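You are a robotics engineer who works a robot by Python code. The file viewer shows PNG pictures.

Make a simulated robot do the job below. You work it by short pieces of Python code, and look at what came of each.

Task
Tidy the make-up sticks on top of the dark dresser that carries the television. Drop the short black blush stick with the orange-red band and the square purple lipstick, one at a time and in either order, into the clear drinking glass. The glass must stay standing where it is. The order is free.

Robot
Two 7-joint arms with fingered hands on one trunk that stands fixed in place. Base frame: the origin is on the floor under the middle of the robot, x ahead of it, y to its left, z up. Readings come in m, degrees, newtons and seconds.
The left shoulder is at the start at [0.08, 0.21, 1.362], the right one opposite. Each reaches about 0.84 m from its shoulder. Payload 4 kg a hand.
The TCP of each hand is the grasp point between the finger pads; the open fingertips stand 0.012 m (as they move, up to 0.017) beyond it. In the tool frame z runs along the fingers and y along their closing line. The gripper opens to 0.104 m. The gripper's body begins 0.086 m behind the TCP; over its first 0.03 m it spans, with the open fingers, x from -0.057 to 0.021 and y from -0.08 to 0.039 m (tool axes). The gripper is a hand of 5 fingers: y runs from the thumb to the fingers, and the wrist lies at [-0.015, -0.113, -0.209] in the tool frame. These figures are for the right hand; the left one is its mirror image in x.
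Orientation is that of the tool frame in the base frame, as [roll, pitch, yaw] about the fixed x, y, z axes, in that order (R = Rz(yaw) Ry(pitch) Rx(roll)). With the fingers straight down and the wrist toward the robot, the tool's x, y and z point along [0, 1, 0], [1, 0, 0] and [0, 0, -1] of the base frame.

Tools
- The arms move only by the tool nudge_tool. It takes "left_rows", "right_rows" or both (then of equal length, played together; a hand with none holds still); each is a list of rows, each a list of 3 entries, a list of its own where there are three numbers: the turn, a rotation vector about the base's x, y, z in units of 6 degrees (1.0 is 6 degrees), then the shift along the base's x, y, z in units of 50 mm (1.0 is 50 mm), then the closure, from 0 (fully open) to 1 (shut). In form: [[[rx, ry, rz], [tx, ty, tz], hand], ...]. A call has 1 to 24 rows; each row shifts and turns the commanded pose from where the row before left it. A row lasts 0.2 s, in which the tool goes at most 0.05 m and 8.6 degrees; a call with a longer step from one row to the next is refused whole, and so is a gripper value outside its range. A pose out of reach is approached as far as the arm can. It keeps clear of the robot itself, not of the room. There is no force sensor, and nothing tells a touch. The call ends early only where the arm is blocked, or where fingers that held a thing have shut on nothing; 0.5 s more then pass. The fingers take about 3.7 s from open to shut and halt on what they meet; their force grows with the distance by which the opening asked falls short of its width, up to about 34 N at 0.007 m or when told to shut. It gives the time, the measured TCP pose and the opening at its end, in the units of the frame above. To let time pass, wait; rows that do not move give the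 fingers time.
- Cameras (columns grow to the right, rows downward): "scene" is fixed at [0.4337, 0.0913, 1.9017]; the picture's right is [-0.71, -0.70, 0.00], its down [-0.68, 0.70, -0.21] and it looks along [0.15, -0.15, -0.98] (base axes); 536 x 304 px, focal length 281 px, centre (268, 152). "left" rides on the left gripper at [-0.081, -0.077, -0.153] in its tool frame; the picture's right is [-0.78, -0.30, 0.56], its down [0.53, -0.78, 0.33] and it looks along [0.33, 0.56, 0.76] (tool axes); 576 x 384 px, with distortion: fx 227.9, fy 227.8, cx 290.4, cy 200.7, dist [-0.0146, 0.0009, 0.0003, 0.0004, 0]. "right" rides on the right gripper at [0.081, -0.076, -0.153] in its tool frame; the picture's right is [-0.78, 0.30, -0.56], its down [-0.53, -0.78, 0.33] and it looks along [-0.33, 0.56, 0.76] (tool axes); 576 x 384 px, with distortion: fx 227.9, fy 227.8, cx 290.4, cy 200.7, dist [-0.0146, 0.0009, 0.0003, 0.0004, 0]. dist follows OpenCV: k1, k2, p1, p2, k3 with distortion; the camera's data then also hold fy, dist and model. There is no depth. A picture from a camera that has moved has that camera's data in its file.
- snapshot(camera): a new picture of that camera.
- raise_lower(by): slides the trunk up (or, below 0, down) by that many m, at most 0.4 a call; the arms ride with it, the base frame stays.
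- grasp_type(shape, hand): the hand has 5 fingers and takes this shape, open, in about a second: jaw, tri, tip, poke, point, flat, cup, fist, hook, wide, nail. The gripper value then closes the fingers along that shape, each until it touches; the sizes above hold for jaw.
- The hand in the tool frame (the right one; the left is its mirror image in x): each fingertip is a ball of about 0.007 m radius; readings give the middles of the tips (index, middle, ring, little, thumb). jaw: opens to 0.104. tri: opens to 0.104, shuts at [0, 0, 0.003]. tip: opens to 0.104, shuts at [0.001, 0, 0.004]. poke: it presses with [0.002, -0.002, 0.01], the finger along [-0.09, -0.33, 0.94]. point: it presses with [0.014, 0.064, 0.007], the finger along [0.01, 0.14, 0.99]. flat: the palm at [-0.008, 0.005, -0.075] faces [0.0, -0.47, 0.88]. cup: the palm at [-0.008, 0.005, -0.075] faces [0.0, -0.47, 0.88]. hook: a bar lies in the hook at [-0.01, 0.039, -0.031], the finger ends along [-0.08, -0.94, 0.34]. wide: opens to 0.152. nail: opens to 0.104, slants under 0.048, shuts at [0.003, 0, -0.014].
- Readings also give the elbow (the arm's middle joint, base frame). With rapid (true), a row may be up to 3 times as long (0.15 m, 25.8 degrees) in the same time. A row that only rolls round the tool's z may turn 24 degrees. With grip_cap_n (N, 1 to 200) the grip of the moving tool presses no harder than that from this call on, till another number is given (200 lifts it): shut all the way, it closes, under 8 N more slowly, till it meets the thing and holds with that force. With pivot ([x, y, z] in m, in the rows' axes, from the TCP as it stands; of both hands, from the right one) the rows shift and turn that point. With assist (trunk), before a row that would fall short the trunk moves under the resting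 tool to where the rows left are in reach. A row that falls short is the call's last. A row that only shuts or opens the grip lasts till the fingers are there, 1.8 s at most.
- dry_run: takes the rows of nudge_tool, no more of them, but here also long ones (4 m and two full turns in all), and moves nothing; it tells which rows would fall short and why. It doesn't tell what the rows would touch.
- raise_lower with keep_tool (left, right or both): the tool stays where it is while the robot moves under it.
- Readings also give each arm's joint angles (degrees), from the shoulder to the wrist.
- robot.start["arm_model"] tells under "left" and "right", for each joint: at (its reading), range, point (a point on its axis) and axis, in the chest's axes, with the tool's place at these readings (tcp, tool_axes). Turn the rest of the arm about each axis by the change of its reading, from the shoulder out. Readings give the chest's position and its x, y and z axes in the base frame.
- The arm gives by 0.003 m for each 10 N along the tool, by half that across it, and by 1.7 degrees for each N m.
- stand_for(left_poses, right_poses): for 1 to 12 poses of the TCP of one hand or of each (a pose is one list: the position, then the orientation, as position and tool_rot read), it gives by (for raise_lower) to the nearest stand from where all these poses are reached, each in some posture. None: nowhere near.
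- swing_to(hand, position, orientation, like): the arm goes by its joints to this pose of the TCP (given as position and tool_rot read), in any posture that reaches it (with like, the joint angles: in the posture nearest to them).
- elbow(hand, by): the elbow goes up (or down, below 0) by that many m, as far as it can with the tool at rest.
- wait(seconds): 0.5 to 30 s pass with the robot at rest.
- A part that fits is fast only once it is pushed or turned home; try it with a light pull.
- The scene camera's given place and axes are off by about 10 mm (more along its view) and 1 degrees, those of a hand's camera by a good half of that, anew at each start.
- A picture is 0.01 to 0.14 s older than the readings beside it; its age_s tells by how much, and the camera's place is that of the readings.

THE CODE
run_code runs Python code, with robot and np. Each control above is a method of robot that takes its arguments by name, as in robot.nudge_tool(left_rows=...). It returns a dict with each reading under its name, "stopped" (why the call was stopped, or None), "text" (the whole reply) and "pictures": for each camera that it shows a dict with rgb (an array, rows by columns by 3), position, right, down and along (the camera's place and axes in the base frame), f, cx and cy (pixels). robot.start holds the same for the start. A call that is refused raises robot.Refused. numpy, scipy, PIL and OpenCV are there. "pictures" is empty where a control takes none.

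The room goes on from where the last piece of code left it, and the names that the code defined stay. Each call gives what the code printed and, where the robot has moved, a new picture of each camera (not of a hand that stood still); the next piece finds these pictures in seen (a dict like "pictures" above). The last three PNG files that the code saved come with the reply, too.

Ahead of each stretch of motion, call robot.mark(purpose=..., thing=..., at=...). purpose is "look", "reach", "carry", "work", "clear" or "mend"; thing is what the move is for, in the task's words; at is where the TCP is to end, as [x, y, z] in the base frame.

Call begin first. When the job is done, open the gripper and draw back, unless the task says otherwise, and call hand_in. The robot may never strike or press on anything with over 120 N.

Request:
begin()

```text
The code runs in /workdir/runs/start0.
clock: 0.0
left_position: [0.4274, 0.2492, 1.3087]
left_tool_rot: [-179.9, 0.0, 90.1]
left_width: 0.1038
left_shape: jaw
left_fingertips: [[-0.0062, 0.0581, 0.0029], [0.0112, 0.0586, 0.0042], [0.028, 0.0603, -0.0002], [0.0431, 0.0565, -0.0188], [-0.0001, -0.0592, 0.0024]]
left_joint angles: [55.7, 81.7, -41.5, 116.3, 70.5, -113.7, 42.4]
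left_elbow: [0.2388, 0.4646, 1.3029]
right_position: [0.5281, -0.2466, 1.2102]
right_tool_rot: [-180.0, -0.1, 90.0]
right_width: 0.1037
right_shape: jaw
right_fingertips: [[0.0055, 0.0575, 0.003], [-0.0115, 0.0591, 0.0049], [-0.0279, 0.0588, 0.0], [-0.0432, 0.0568, -0.0195], [-0.0001, -0.0591, 0.0023]]
right_joint angles: [41.1, 58.4, -41.8, 103.4, 37.5, -104.4, 22.4]
right_elbow: [0.2571, -0.3835, 1.1921]
trunk travel left (down, up): [-0.737, 0.103]
chest position: [0.0035, 0.0008, 1.3609]
chest axes: [[1.0, 0.0002, -0.0025], [-0.0002, 1.0, -0.0002], [0.0025, 0.0002, 1.0]]
at 0 s; pictures: scene, right, left
```

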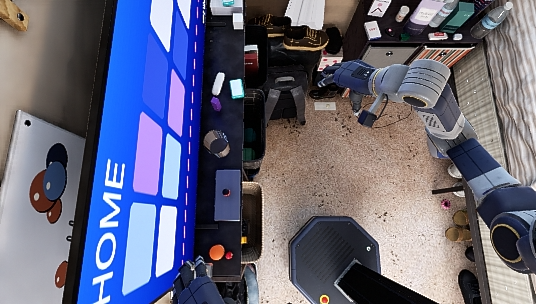

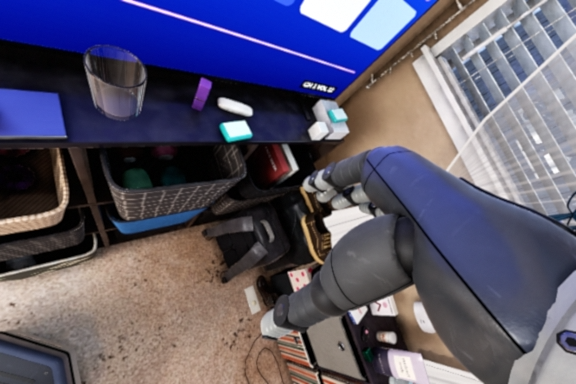

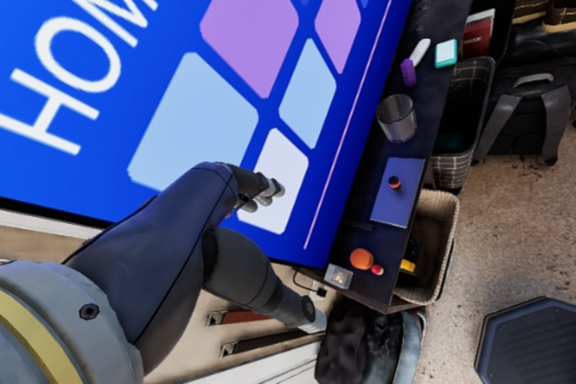

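```python
from PIL import Image
import cv2
P=robot.start['pictures']
for k,v in P.items():
    print(k,{a:b for a,b in v.items() if a!='rgb'})
print(robot.start['arm_model'])
def crop(p,box,s,name):
    im=Image.fromarray(p['rgb']).crop(box)
    im=im.resize((im.width*s,im.height*s),Image.BICUBIC); im.save(name)
crop(P['scene'],(170,0,300,304),4,'a.png')
crop(P['right'],(0,0,380,200),3,'b.png')
crop(P['left'],(300,0,500,340),4,'c.png')
```

```text
scene {'position': array([0.4337, 0.0913, 1.9017]), 'right': array([-0.7136, -0.7006,  0.    ]), 'down': array([-0.6843,  0.6969, -0.2146]), 'along': array([ 0.1503, -0.1531, -0.9767]), 'f': 280.9, 'cx': 268.0, 'cy': 152.0, 'age_s': 0.027}
right {'position': array([ 0.4535, -0.1661,  1.3635]), 'right': array([ 0.2977, -0.7765,  0.5554]), 'down': array([-0.7767, -0.5353, -0.332 ]), 'along': array([ 0.5551, -0.3325, -0.7624]), 'f': 227.9, 'cx': 290.4, 'cy': 200.7, 'fy': 227.8, 'dist': array([-0.0146,  0.0009,  0.0003,  0.0004,  0.    ]), 'model': 'radial', 'age_s': 0.039}
left {'position': array([0.3503, 0.1689, 1.4603]), 'right': array([-0.2959, -0.7768, -0.556 ]), 'down': array([-0.7778,  0.5337, -0.3319]), 'along': array([ 0.5545,  0.3342, -0.7621]), 'f': 227.9, 'cx': 290.4, 'cy': 200.7, 'fy': 227.8, 'dist': array([-0.0146,  0.0009,  0.0003,  0.0004,  0.    ]), 'model': 'radial', 'age_s': 0.044}
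{'left': {'at': [55.69, 81.71, -41.51, 116.27, 70.53, -113.73, 42.39], 'range': [[-107.0, 107.0], [-66.0, 124.0], [-147.0, 147.0], [2.0, 147.0], [-164.0, 164.0], [-115.0, 115.0], [-172.0, 172.0]], 'point': [[0.0764, 0.2098, 0.0703], [0.0765, 0.2098, 0.0003], [0.1268, 0.2833, -0.0125], [0.2319, 0.4607, -0.0573], [0.245, 0.3893, 0.0087], [0.3055, 0.2635, 0.1574], [0.3478, 0.2635, 0.1016]], 'axis': [[-0.0025, -0.0002, 1.0], [0.826, -0.5637, 0.002], [-0.5582, -0.8174, 0.1426], [0.5664, -0.5009, -0.6544], [-0.2967, 0.6169, -0.729], [-0.5361, -0.7393, -0.4075], [-0.604, -0.0012, 0.7969]], 'slides': [False, False, False, False, False, False, False], 'tcp': [0.4196, 0.2487, -0.0515], 'tool_axes': [[-0.0016, 1.0, 0.0003], [1.0, 0.0016, 0.0028], [0.0028, 0.0003, -1.0]]}, 'right': {'at': [41.09, 58.38, -41.81, 103.44, 37.51, -104.43, 22.44], 'range': [[-107.0, 107.0], [-66.0, 124.0], [-147.0, 147.0], [2.0, 147.0], [-164.0, 164.0], [-115.0, 115.0], [-172.0, 172.0]], 'point': [[0.0764, -0.2102, 0.0703], [0.0765, -0.2102, 0.0003], [0.1344, -0.2606, -0.0468], [0.2549, -0.383, -0.1693], [0.2929, -0.3378, -0.091], [0.4074, -0.2626, 0.0601], [0.4498, -0.2625, 0.0044]], 'axis': [[0.0025, 0.0002, -1.0], [-0.6572, -0.7537, -0.0018], [0.6432, -0.5595, -0.5228], [-0.2278, -0.7916, 0.567], [0.5615, 0.3689, 0.7407], [0.3037, -0.9245, 0.2302], [0.6055, 0.0007, -0.7959]], 'slides': [False, False, False, False, False, False, False], 'tcp': [0.5218, -0.2474, -0.1486], 'tool_axes': [[0.0002, 1.0, 0.001], [1.0, -0.0002, 0.0046], [0.0046, 0.001, -1.0]]}}
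at 0 s; pictures: a.png, b.png, c.png
```

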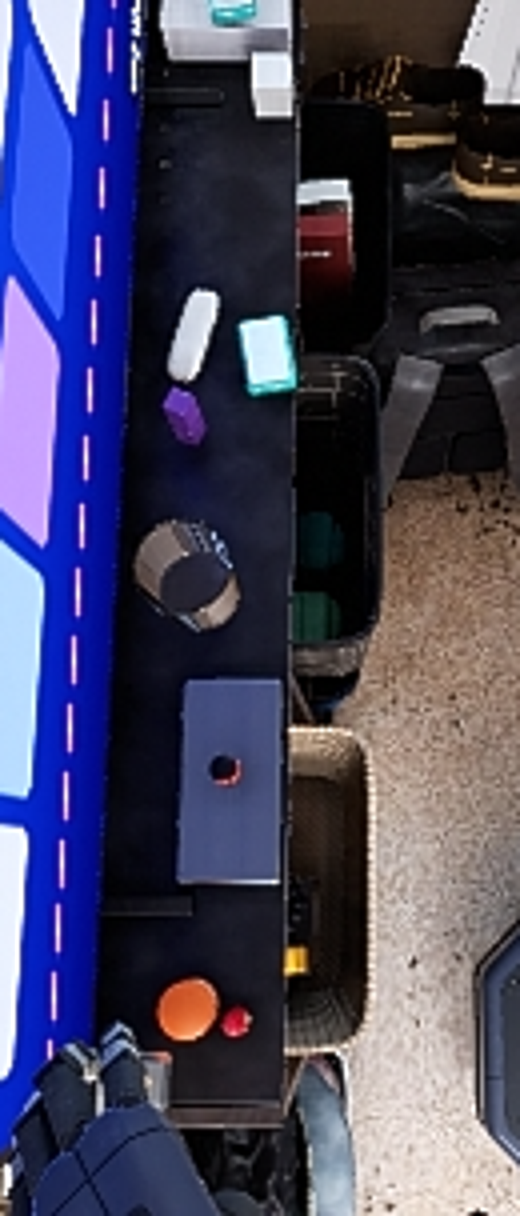

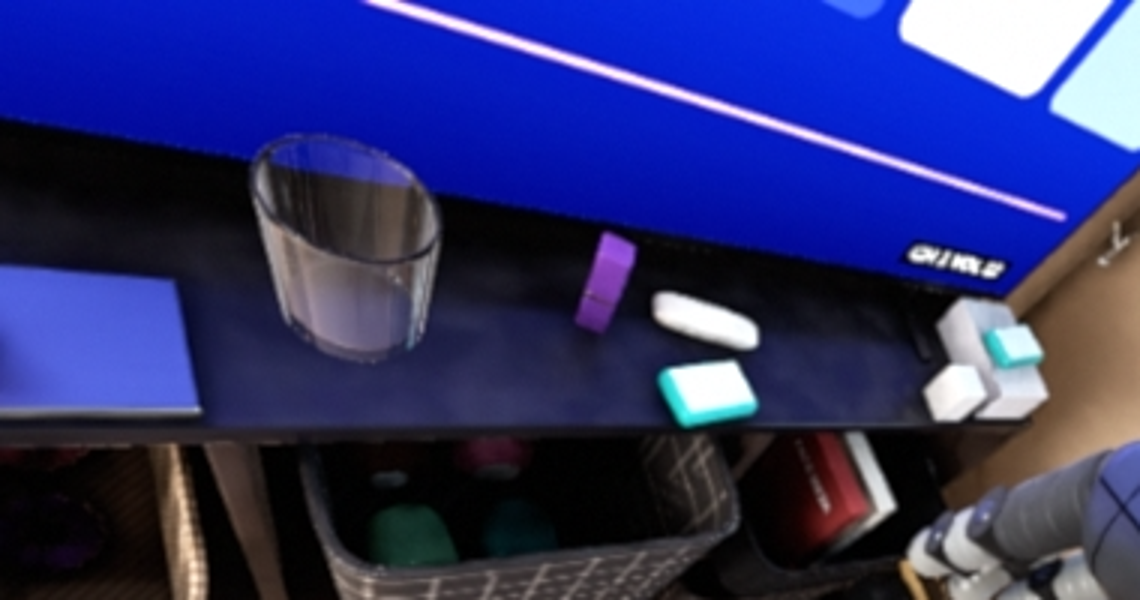

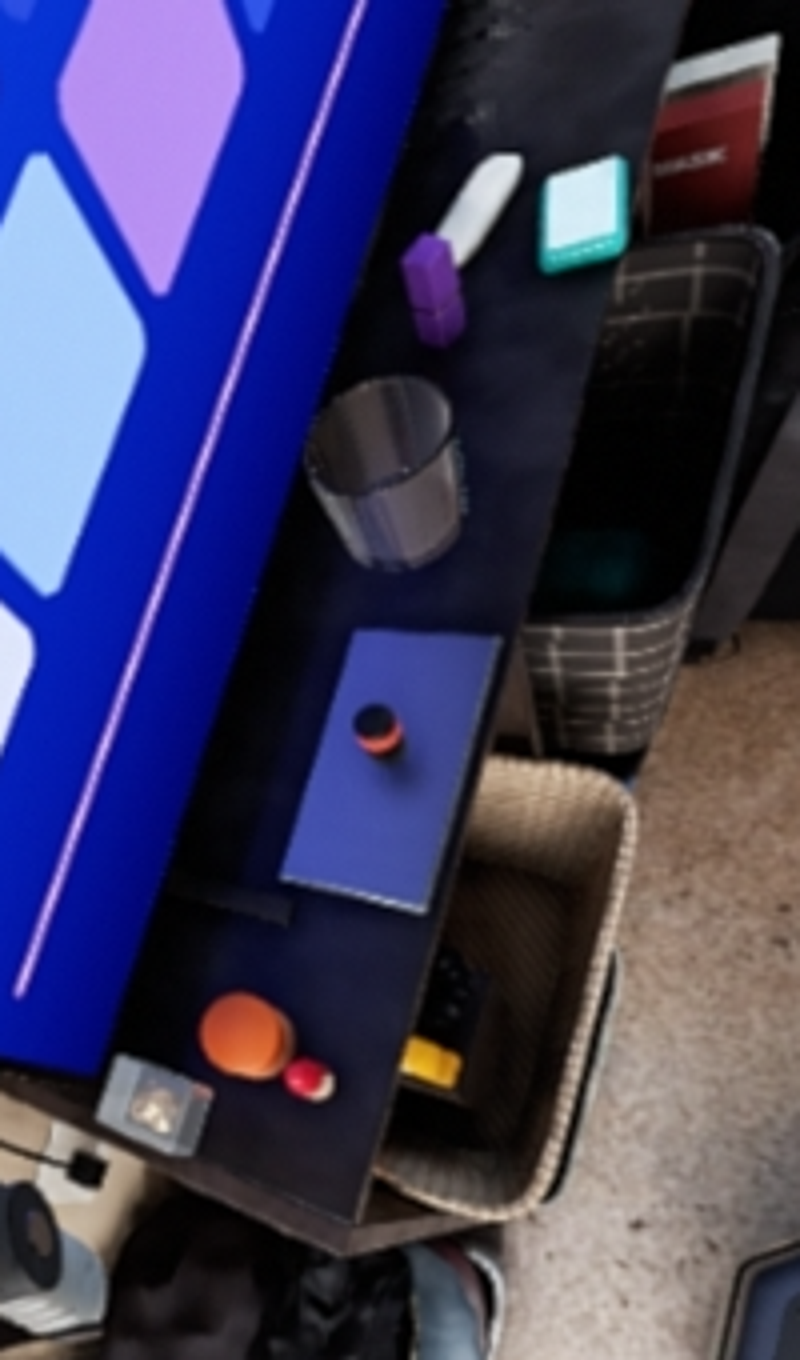

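```python
def grid(p,box,s,name,step=10,gamma=1.0):
    from PIL import ImageDraw
    a=(255*(p['rgb']/255.)**gamma).astype(np.uint8)
    im=Image.fromarray(a).crop(box)
    im=im.resize((im.width*s,im.height*s),Image.BICUBIC)
    d=ImageDraw.Draw(im)
    for x in range((box[0]//step+1)*step,box[2],step):
        X=(x-box[0]+0.5)*s; d.line([(X,0),(X,8)],fill=(255,255,0)); d.text((X+2,8),str(x),fill=(255,255,0))
        for y in range((box[1]//step+1)*step,box[3],step):
            Y=(y-box[1]+0.5)*s; d.ellipse([X-1,Y-1,X+1,Y+1],fill=(255,255,0))
    for y in range((box[1]//step+1)*step,box[3],step):
        Y=(y-box[1]+0.5)*s; d.line([(0,Y),(8,Y)],fill=(255,255,0)); d.text((10,Y-5),str(y),fill=(255,255,0))
    im.save(name)
grid(P['scene'],(190,65,260,230),7,'a.png',gamma=0.7)
grid(P['right'],(50,30,270,155),6,'b.png',gamma=0.7)
grid(P['left'],(355,30,470,235),6,'c.png',gamma=0.7)
```

```text
at 0 s; pictures: a.png, b.png, c.png
```

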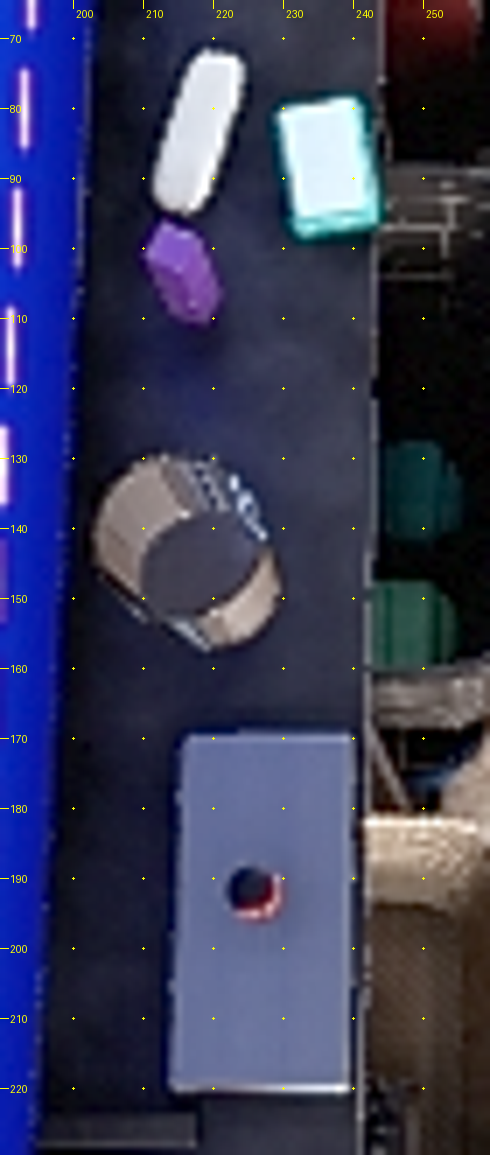

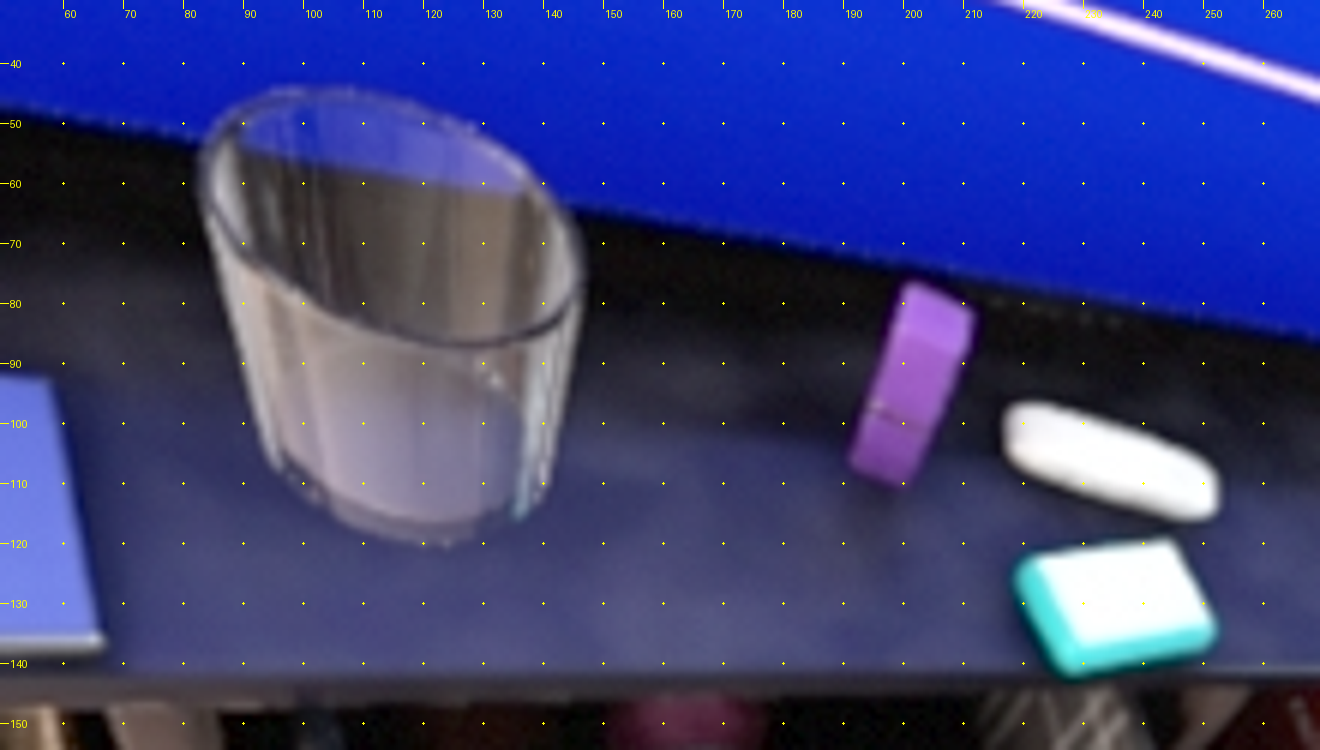

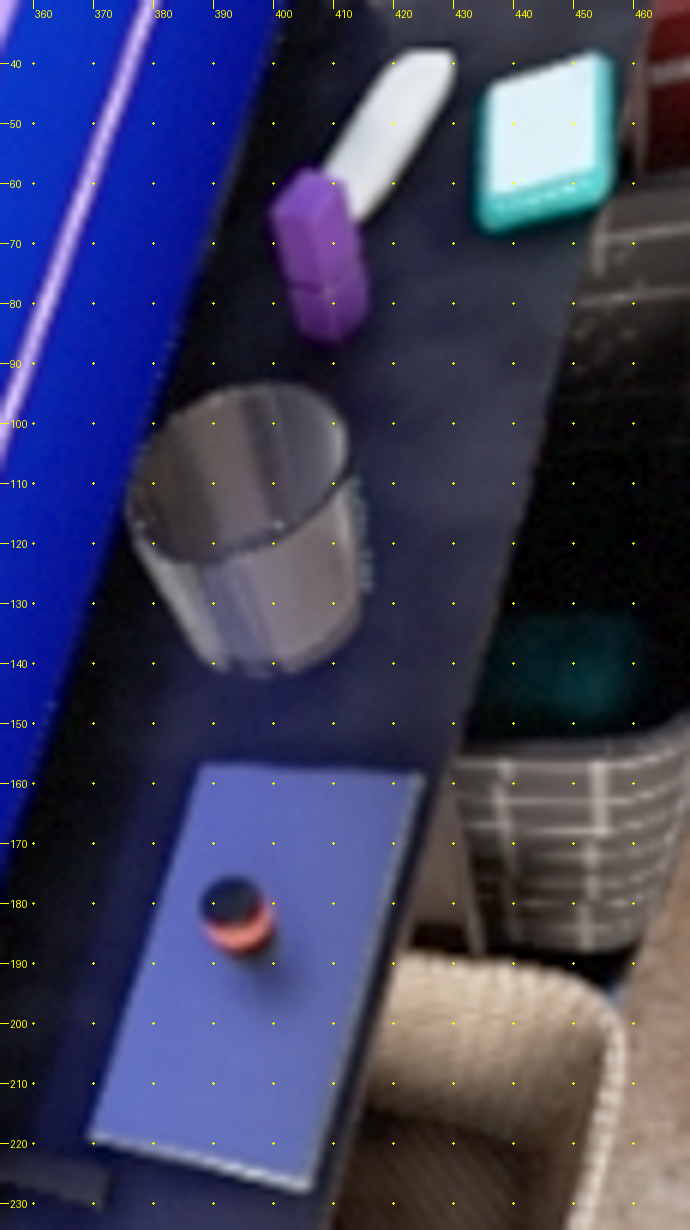

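```python
np.set_printoptions(precision=4,suppress=True)
from scipy.spatial.transform import Rotation as Rot
from scipy.optimize import least_squares
def ray(p,uv):
    if 'dist' in p:
        K=np.array([[p['f'],0,p['cx']],[0,p['fy'],p['cy']],[0,0,1]])
        x,y=cv2.undistortPoints(np.array([[uv]],float),K,np.array(p['dist']))[0,0]
    else:
        x,y=(uv[0]-p['cx'])/p['f'],(uv[1]-p['cy'])/p['f']
    d=x*np.array(p['right'])+y*np.array(p['down'])+np.array(p['along'])
    return np.array(p['position']),d/np.linalg.norm(d)
def proj(p,X):
    X=np.atleast_2d(X)-p['position']
    c=np.stack([X@p['right'],X@p['down'],X@p['along']],1)
    x,y=c[:,0]/c[:,2],c[:,1]/c[:,2]
    if 'dist' in p:
        k1,k2,p1,p2,k3=p['dist']; r2=x*x+y*y; s=1+k1*r2+k2*r2*r2
        x,y=x*s+2*p1*x*y+p2*(r2+2*x*x),y*s+p1*(r2+2*y*y)+2*p2*x*y
    return np.stack([x*p['f']+p['cx'],y*p.get('fy',p['f'])+p['cy']],1).squeeze()
def tri(obs):
    A=np.zeros((3,3));b=np.zeros(3)
    for p,uv in obs:
        o,d=ray(p,uv);M=np.eye(3)-np.outer(d,d);A+=M;b+=M@o
    X=np.linalg.solve(A,b)
    return X,[np.round(proj(p,X)-uv,1) for p,uv in obs]
def onz(p,uv,z):
    o,d=ray(p,uv);return o+d*(z-o[2])/d[2]
S,Rr,L=P['scene'],P['right'],P['left']
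F={
'liptop':dict(scene=(213.8,99.8),right=(205.3,81.7),left=(405.6,63)),
'rim':dict(scene=(214.5,141.2),right=(114.5,65.3),left=(394,108)),
'bookFR':dict(scene=(239.8,169.3),right=(66.5,135),left=(424.3,158.5)),
'bookBR':dict(scene=(215.5,169.5),right=(57.7,92.8),left=(387.8,157)),
'bookFL':dict(scene=(239.3,219.7),left=(405.8,227)),
'bookBL':dict(scene=(213.8,219.5),left=(369.3,218.3)),
'blushtop':dict(scene=(225.3,191.4),left=(393,179.6)),
'teal':dict(scene=(235.8,87.2),right=(236.3,127.8),left=(444.5,50.2)),
'white':dict(scene=(218,83.2),right=(234.7,105.5),left=(418.5,52.5)),
}
for k,v in F.items():
    print(k,*tri([(P[c],uv) for c,uv in v.items()]))
    if 'right' in v: print('   hands',*tri([(P[c],uv) for c,uv in v.items() if c!='scene']))
grid(P['scene'],(60,0,290,304),4,'a.png',step=20,gamma=0.7)
grid(P['right'],(0,0,440,200),3,'b.png',step=20,gamma=0.7)
grid(P['left'],(100,0,500,340),3,'c.png',step=20,gamma=0.7)
```

```text
liptop [ 0.8421 -0.0516  0.9913] [array([-1.1, -0.8]), array([-3.2,  1.5]), array([ 1.1, -2. ])]
   hands [ 0.8536 -0.0519  0.9832] [array([-1.2,  1.8]), array([-0.9, -1.5])]
rim [0.7256 0.0464 1.0127] [array([-0.6, -1.5]), array([-4. ,  0.8]), array([ 0.3, -0.3])]
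   hands [0.7317 0.046  1.0087] [array([-0.8,  1.3]), array([-0.6, -0.8])]
bookFR [0.6197 0.0509 0.9278] [array([-1.6, -2. ]), array([-5.8,  1.8]), array([1.5, 0.1])]
   hands [0.6281 0.0514 0.92  ] [array([-0.6,  1. ]), array([-0.6, -0.6])]
bookBR [0.6788 0.11   0.9242] [array([-0.9, -1.8]), array([-4.7,  0.6]), array([0.7, 0.4])]
   hands [0.6859 0.1103 0.9185] [array([-0.4,  0.7]), array([-0.3, -0.4])]
bookFL [0.4855 0.1686 0.9929] [array([-0.3,  0.2]), array([ 0.6, -0.1])]
bookBL [0.5447 0.2238 0.9748] [array([ 0.6, -0.4]), array([-1. ,  0.4])]
blushtop [0.5791 0.1376 1.0042] [array([-0.2,  0.1]), array([ 0.4, -0.1])]
teal [ 0.8439 -0.1503  0.9387] [array([-1.2, -0.7]), array([-1.9,  0.5]), array([ 2.2, -1.3])]
   hands [ 0.8575 -0.1528  0.9273] [array([-0.3,  0.5]), array([-0.3, -0.4])]
white [ 0.9044 -0.1169  0.9326] [array([-0.9, -0.6]), array([-2.1,  1. ]), array([ 1.1, -1.7])]
   hands [ 0.9162 -0.1184  0.9236] [array([-0.8,  1.2]), array([-0.6, -1.1])]
at 0 s; pictures: a.png, b.png, c.png
```

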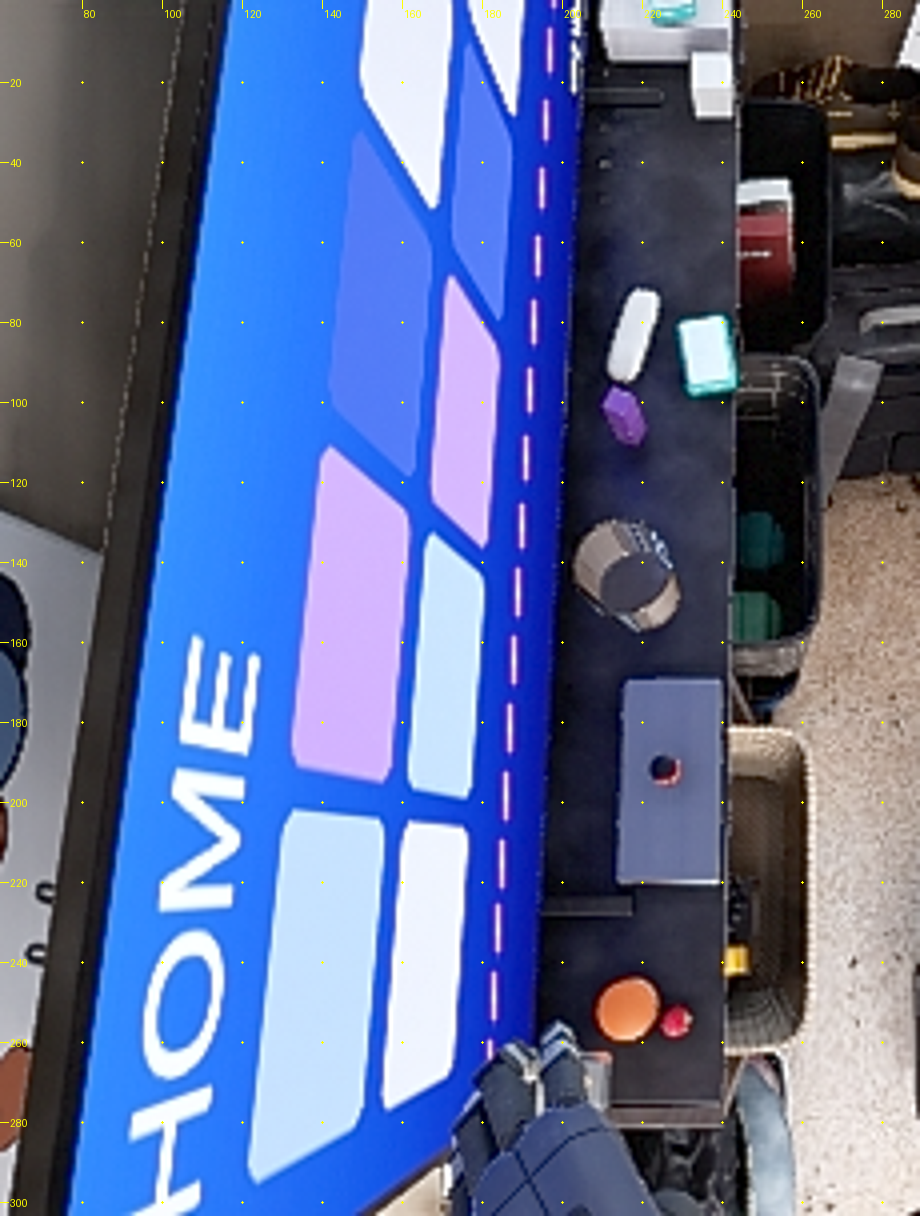

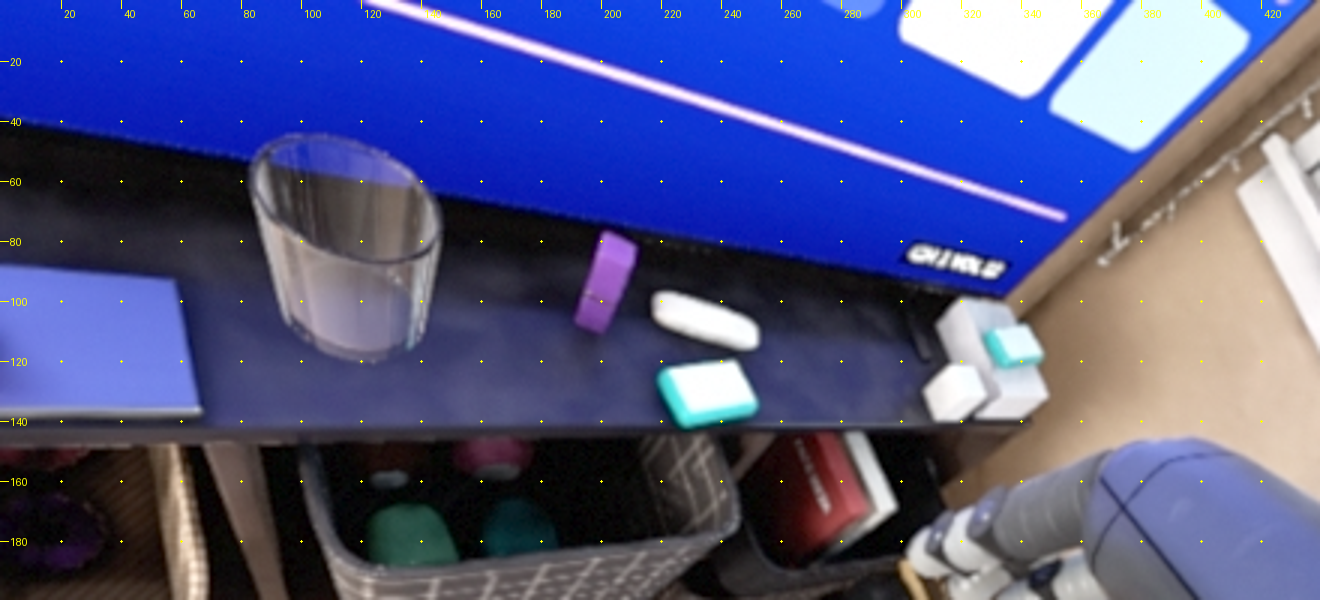

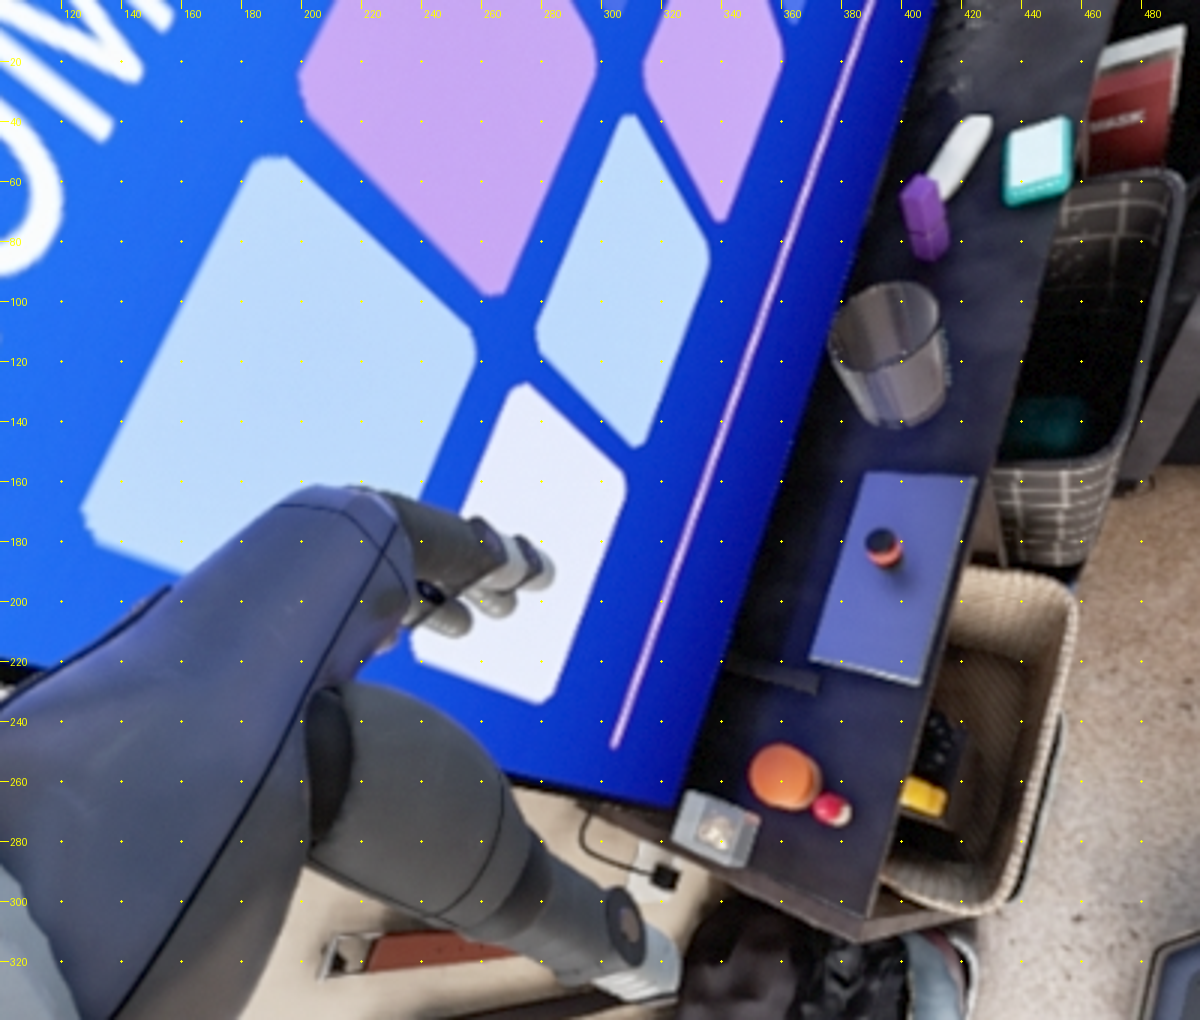

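```python
from scipy.ndimage import map_coordinates
def edge_line(p,a,b,w=3,ch=None,t0=.2,t1=.8):
    img=p['rgb'].astype(float); g=img[...,0]+img[...,1] if ch is None else img@np.array(ch,float)
    a=np.array(a,float);b=np.array(b,float);d=(b-a)/np.linalg.norm(b-a);n=np.array([-d[1],d[0]])
    pts=[]
    for t in np.linspace(t0,t1,15):
        c=a+t*(b-a);s=np.linspace(-w,w,61);q=c+s[:,None]*n
        v=map_coordinates(g,[q[:,1],q[:,0]],order=3,mode='nearest');gr=np.abs(np.gradient(v))
        wg=np.clip(gr-0.5*gr.max(),0,None);pts.append(c+n*(wg@s)/wg.sum())
    pts=np.array(pts);m=pts.mean(0);dd=np.linalg.svd(pts-m)[2][0]
    return m,dd,pts
def quad(p,cs,**k):
    ls=[edge_line(p,cs[i],cs[(i+1)%4],**k) for i in range(4)]
    out=[]
    for i in range(4):
        m1,d1,_=ls[i-1];m2,d2,_=ls[i]
        t=np.linalg.solve(np.stack([d1,-d2],1),m2-m1);out.append(m1+t[0]*d1)
    return np.array(out)
qs=quad(S,[(166,131),(181,143),(177,199.5),(161,197)]);qs=quad(S,qs)
ql=quad(L,[(309,33),(338,84),(313,152),(276,112)]);ql=quad(L,ql)
print(qs,ql)
U=np.array([0.7136,0.7006,0]);V=np.array([-0.7006,0.7136,0])
for a,b in zip(qs,ql):
    X,e=tri([(S,a),(L,b)]);print(X,X@U,X@V,e)
# TV bottom edge and pink line by plane intersection
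def plane(p,a,b):
    o,d1=ray(p,a);_,d2=ray(p,b);n=np.cross(d1,d2);n/=np.linalg.norm(n);return n,n@o
def line3(pl1,pl2):
    d=np.cross(pl1[0],pl2[0]);d/=np.linalg.norm(d)
    out=[]
    for v in (-0.3,-0.48,-0.63):
        X=np.linalg.solve(np.array([pl1[0],pl2[0],V]),[pl1[1],pl2[1],v]);out.append((X,round(X@U,4)))
    return d,out
def el(p,a,b,**k):
    m,d,_=edge_line(p,a,b,**k);return plane(p,m-30*d,m+30*d)
pr=el(Rr,(150,64),(290,89.5),ch=(0,0,1));pl=el(L,(400,36),(350,189),ch=(0,0,1),w=4);ps=el(S,(202,80),(195,215),ch=(0,0,1))
print('tv bottom',line3(pr,pl));print(line3(pr,ps))
for k in ['liptop','rim','bookFR','bookBR','teal','white']:
    X,_=tri([(P[c],uv) for c,uv in F[k].items() if c!='scene']);print(k,X,X@U,X@V)
grid(L,(380,168,410,198),24,'a.png',step=5,gamma=0.6)
grid(L,(392,52,424,92),24,'b.png',step=5,gamma=0.8)
grid(Rr,(185,72,220,114),24,'c.png',step=5,gamma=1)
```

```text
[[166.2469 131.4776]
 [180.7642 143.9273]
 [177.1133 199.3148]
 [161.1496 196.4049]] [[308.7095  33.407 ]
 [337.2436  84.2244]
 [312.7538 151.1232]
 [276.2172 113.4548]]
[0.7386 0.1249 1.2633] 0.6145912904290931 -0.42835045405323735 [array([-0.2,  0.1]), array([ 0.3, -0.2])]
[0.7344 0.1256 1.1564] 0.6120943600099765 -0.4249263460444454 [array([-0.1,  0. ]), array([ 0.1, -0. ])]
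[0.6272 0.2278 1.1641] 0.6072209094868085 -0.27686965495340543 [array([ 0.8, -0.7]), array([-1.3,  0.7])]
[0.6303 0.2287 1.268 ] 0.6100451298271816 -0.2784062706309762 [array([ 0.9, -0.9]), array([-1.6,  1.1])]
tv bottom (array([ 0.7056, -0.7086, -0.0038]), [(array([0.648 , 0.2158, 0.9666]), np.float64(0.6136)), (array([0.775 , 0.0883, 0.9659]), np.float64(0.6149)), (array([ 0.8809, -0.018 ,  0.9653]), np.float64(0.616))])
(array([ 0.7012, -0.713 ,  0.0022]), [(array([0.6461, 0.214 , 0.9691]), np.float64(0.611)), (array([0.7724, 0.0856, 0.9695]), np.float64(0.6112)), (array([ 0.8775, -0.0213,  0.9699]), np.float64(0.6113))])
liptop [ 0.8536 -0.0519  0.9832] 0.5728006295974464 -0.6350817133011564
rim [0.7317 0.046  1.0087] 0.5543587600302288 -0.4798488971739591
bookFR [0.6281 0.0514 0.92  ] 0.484200629158936 -0.40335397380934634
bookBR [0.6859 0.1103 0.9185] 0.5667327242855841 -0.40184320805677826
teal [ 0.8575 -0.1528  0.9273] 0.5048745039796689 -0.7097904157343199
white [ 0.9162 -0.1184  0.9236] 0.5708567056911186 -0.7264050873652588
at 0 s; pictures: a.png, b.png, c.png
```

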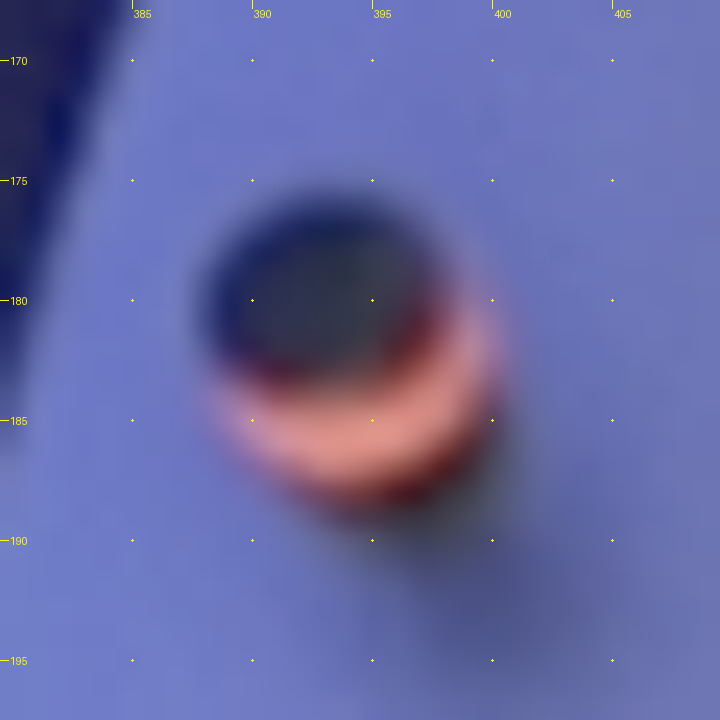

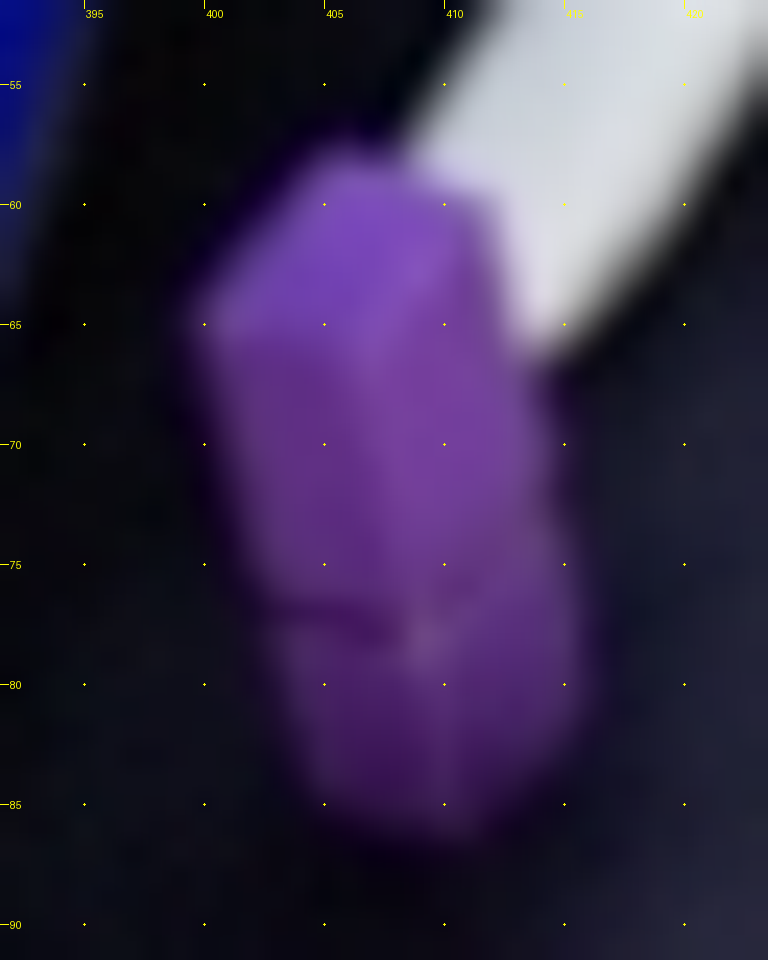

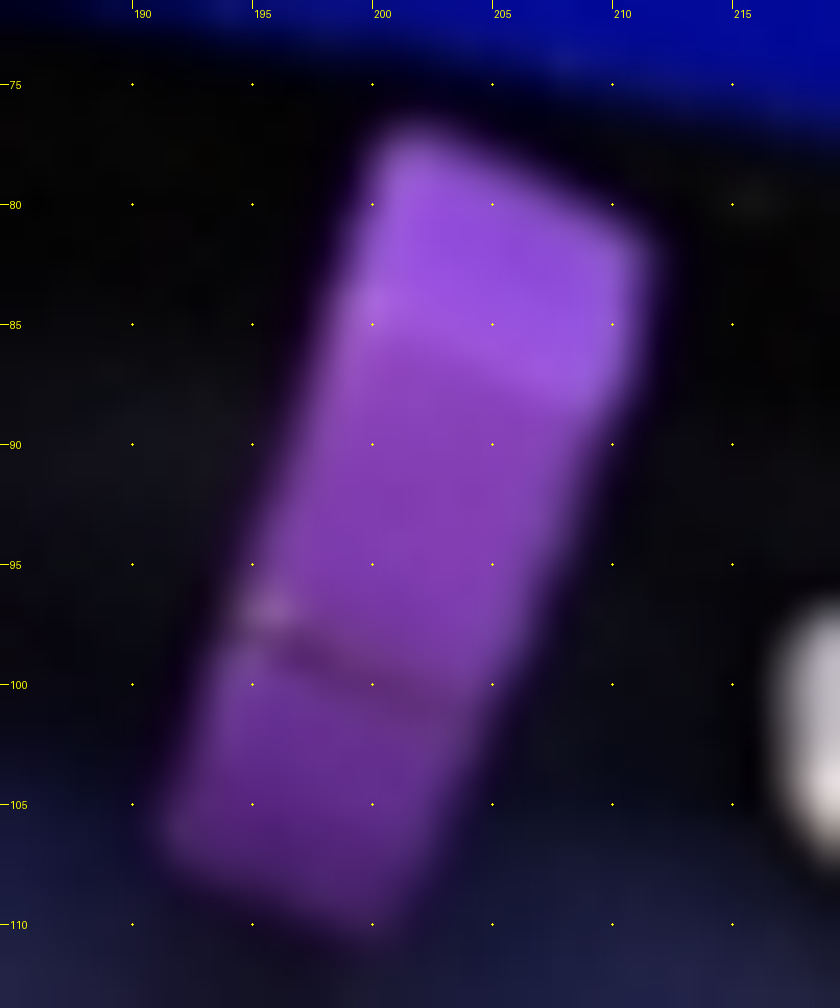

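```python
cl=[(405,57.3),(412,59.5),(406.8,66.8),(399.5,65)]
cr=[(200.7,76.2),(211.6,81.2),(209.8,89),(198.6,84.3)]
for p,c in ((L,cl),(Rr,cr)):
    X=np.array([onz(p,x,0.983) for x in c]);print(X.mean(0))
    for i in range(4):
        d=X[(i+1)%4]-X[i];print('  ',round(np.linalg.norm(d),4),round(np.degrees(np.arctan2(d[1],d[0]))%90,1))
F['liptop']=dict(scene=(213.8,99.8),right=tuple(np.mean(cr,0)),left=tuple(np.mean(cl,0)))
bs=quad(S,[F[k]['scene'] for k in('bookBR','bookFR','bookFL','bookBL')],ch=(0,0,1),w=2)
bl=quad(L,[F[k]['left'] for k in('bookBR','bookFR','bookFL','bookBL')],ch=(-1,0,1),w=2)
print(bs,bl)
# blush
for z in (0.95,0.96,0.97):
    print(z,onz(L,(393,180),z),onz(S,(225.3,191.4),z),np.linalg.norm(onz(L,(388,181),z)-onz(L,(398.3,179),z)))
    X=onz(L,(393,180),z);X[2]=0.92;print(proj(L,X))
# rim
rimR=[(83,57),(86,50),(95,45),(105,44),(118,46.5),(130,52),(140,61),(146,73),(143,82),(130,87),(115,85),(100,79),(90,72)]
rimL=[(375.8,112),(379,103),(388,95.5),(400,93),(409,96),(412.5,103),(409,111),(400,118),(388,123),(379,120)]
for p,c in ((Rr,rimR),(L,rimL)):
  for z in (1.0,1.009,1.018):
    X=np.array([onz(p,x,z) for x in c])[:,:2]
    r=least_squares(lambda a:np.linalg.norm(X-a[:2],axis=1)-a[2],[.73,.04,.04]);print(z,r.x,np.std(r.fun))
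for z in (0.9,0.91,0.92):print(z,onz(Rr,(195.5,109),z),onz(L,(410.3,86.5),z))
print(onz(Rr,(204.2,86.6),.983),onz(L,(406.8,66.8),.983))
grid(Rr,(240,130,440,350),5,'a.png',step=10)
grid(L,(200,150,350,350),5,'b.png',step=10)
grid(S,(290,40,536,304),4,'c.png',step=20)
```

```text
[ 0.8495 -0.0521  0.983 ]
   0.0223 13.4
   0.0215 25.3
   0.0221 17.9
   0.0233 25.1
[ 0.8579 -0.0522  0.983 ]
   0.0228 22.5
   0.0238 20.0
   0.0228 24.0
   0.0244 20.1
[[215.8441 169.4092]
 [241.2602 169.3044]
 [238.8927 220.5065]
 [213.6479 220.3623]] [[388.3109 156.6264]
 [423.8579 158.857 ]
 [405.3714 226.0221]
 [369.4151 218.2041]]
0.95 [0.6057 0.1351 0.95  ] [0.5876 0.1396 0.95  ] 0.02207768799701025
[395.6798 185.0619]
0.96 [0.6007 0.1358 0.96  ] [0.586  0.1391 0.96  ] 0.021645046648842325
[396.5822 186.7762]
0.97 [0.5957 0.1364 0.97  ] [0.5843 0.1386 0.97  ] 0.021212405300674374
[397.4928 188.5067]
1.0 [0.744  0.0506 0.0413] 0.00047990221928200264
1.009 [0.7368 0.0452 0.0403] 0.0004680201835915269
1.018 [0.7296 0.0399 0.0393] 0.00045613814790078567
1.0 [0.7395 0.0447 0.0397] 0.0010985828060781242
1.009 [0.7319 0.0471 0.0389] 0.001077102803352079
1.018 [0.7243 0.0495 0.0381] 0.0010556228006262194
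0.9 [ 0.8547 -0.0533  0.9   ] [ 0.8486 -0.0498  0.9   ]
0.91 [ 0.846  -0.0557  0.91  ] [ 0.8397 -0.0459  0.91  ]
0.92 [ 0.8374 -0.0582  0.92  ] [ 0.8309 -0.042   0.92  ]
[ 0.8467 -0.0561  0.983 ] [ 0.8343 -0.0454  0.983 ]
at 0 s; pictures: a.png, b.png, c.png
```

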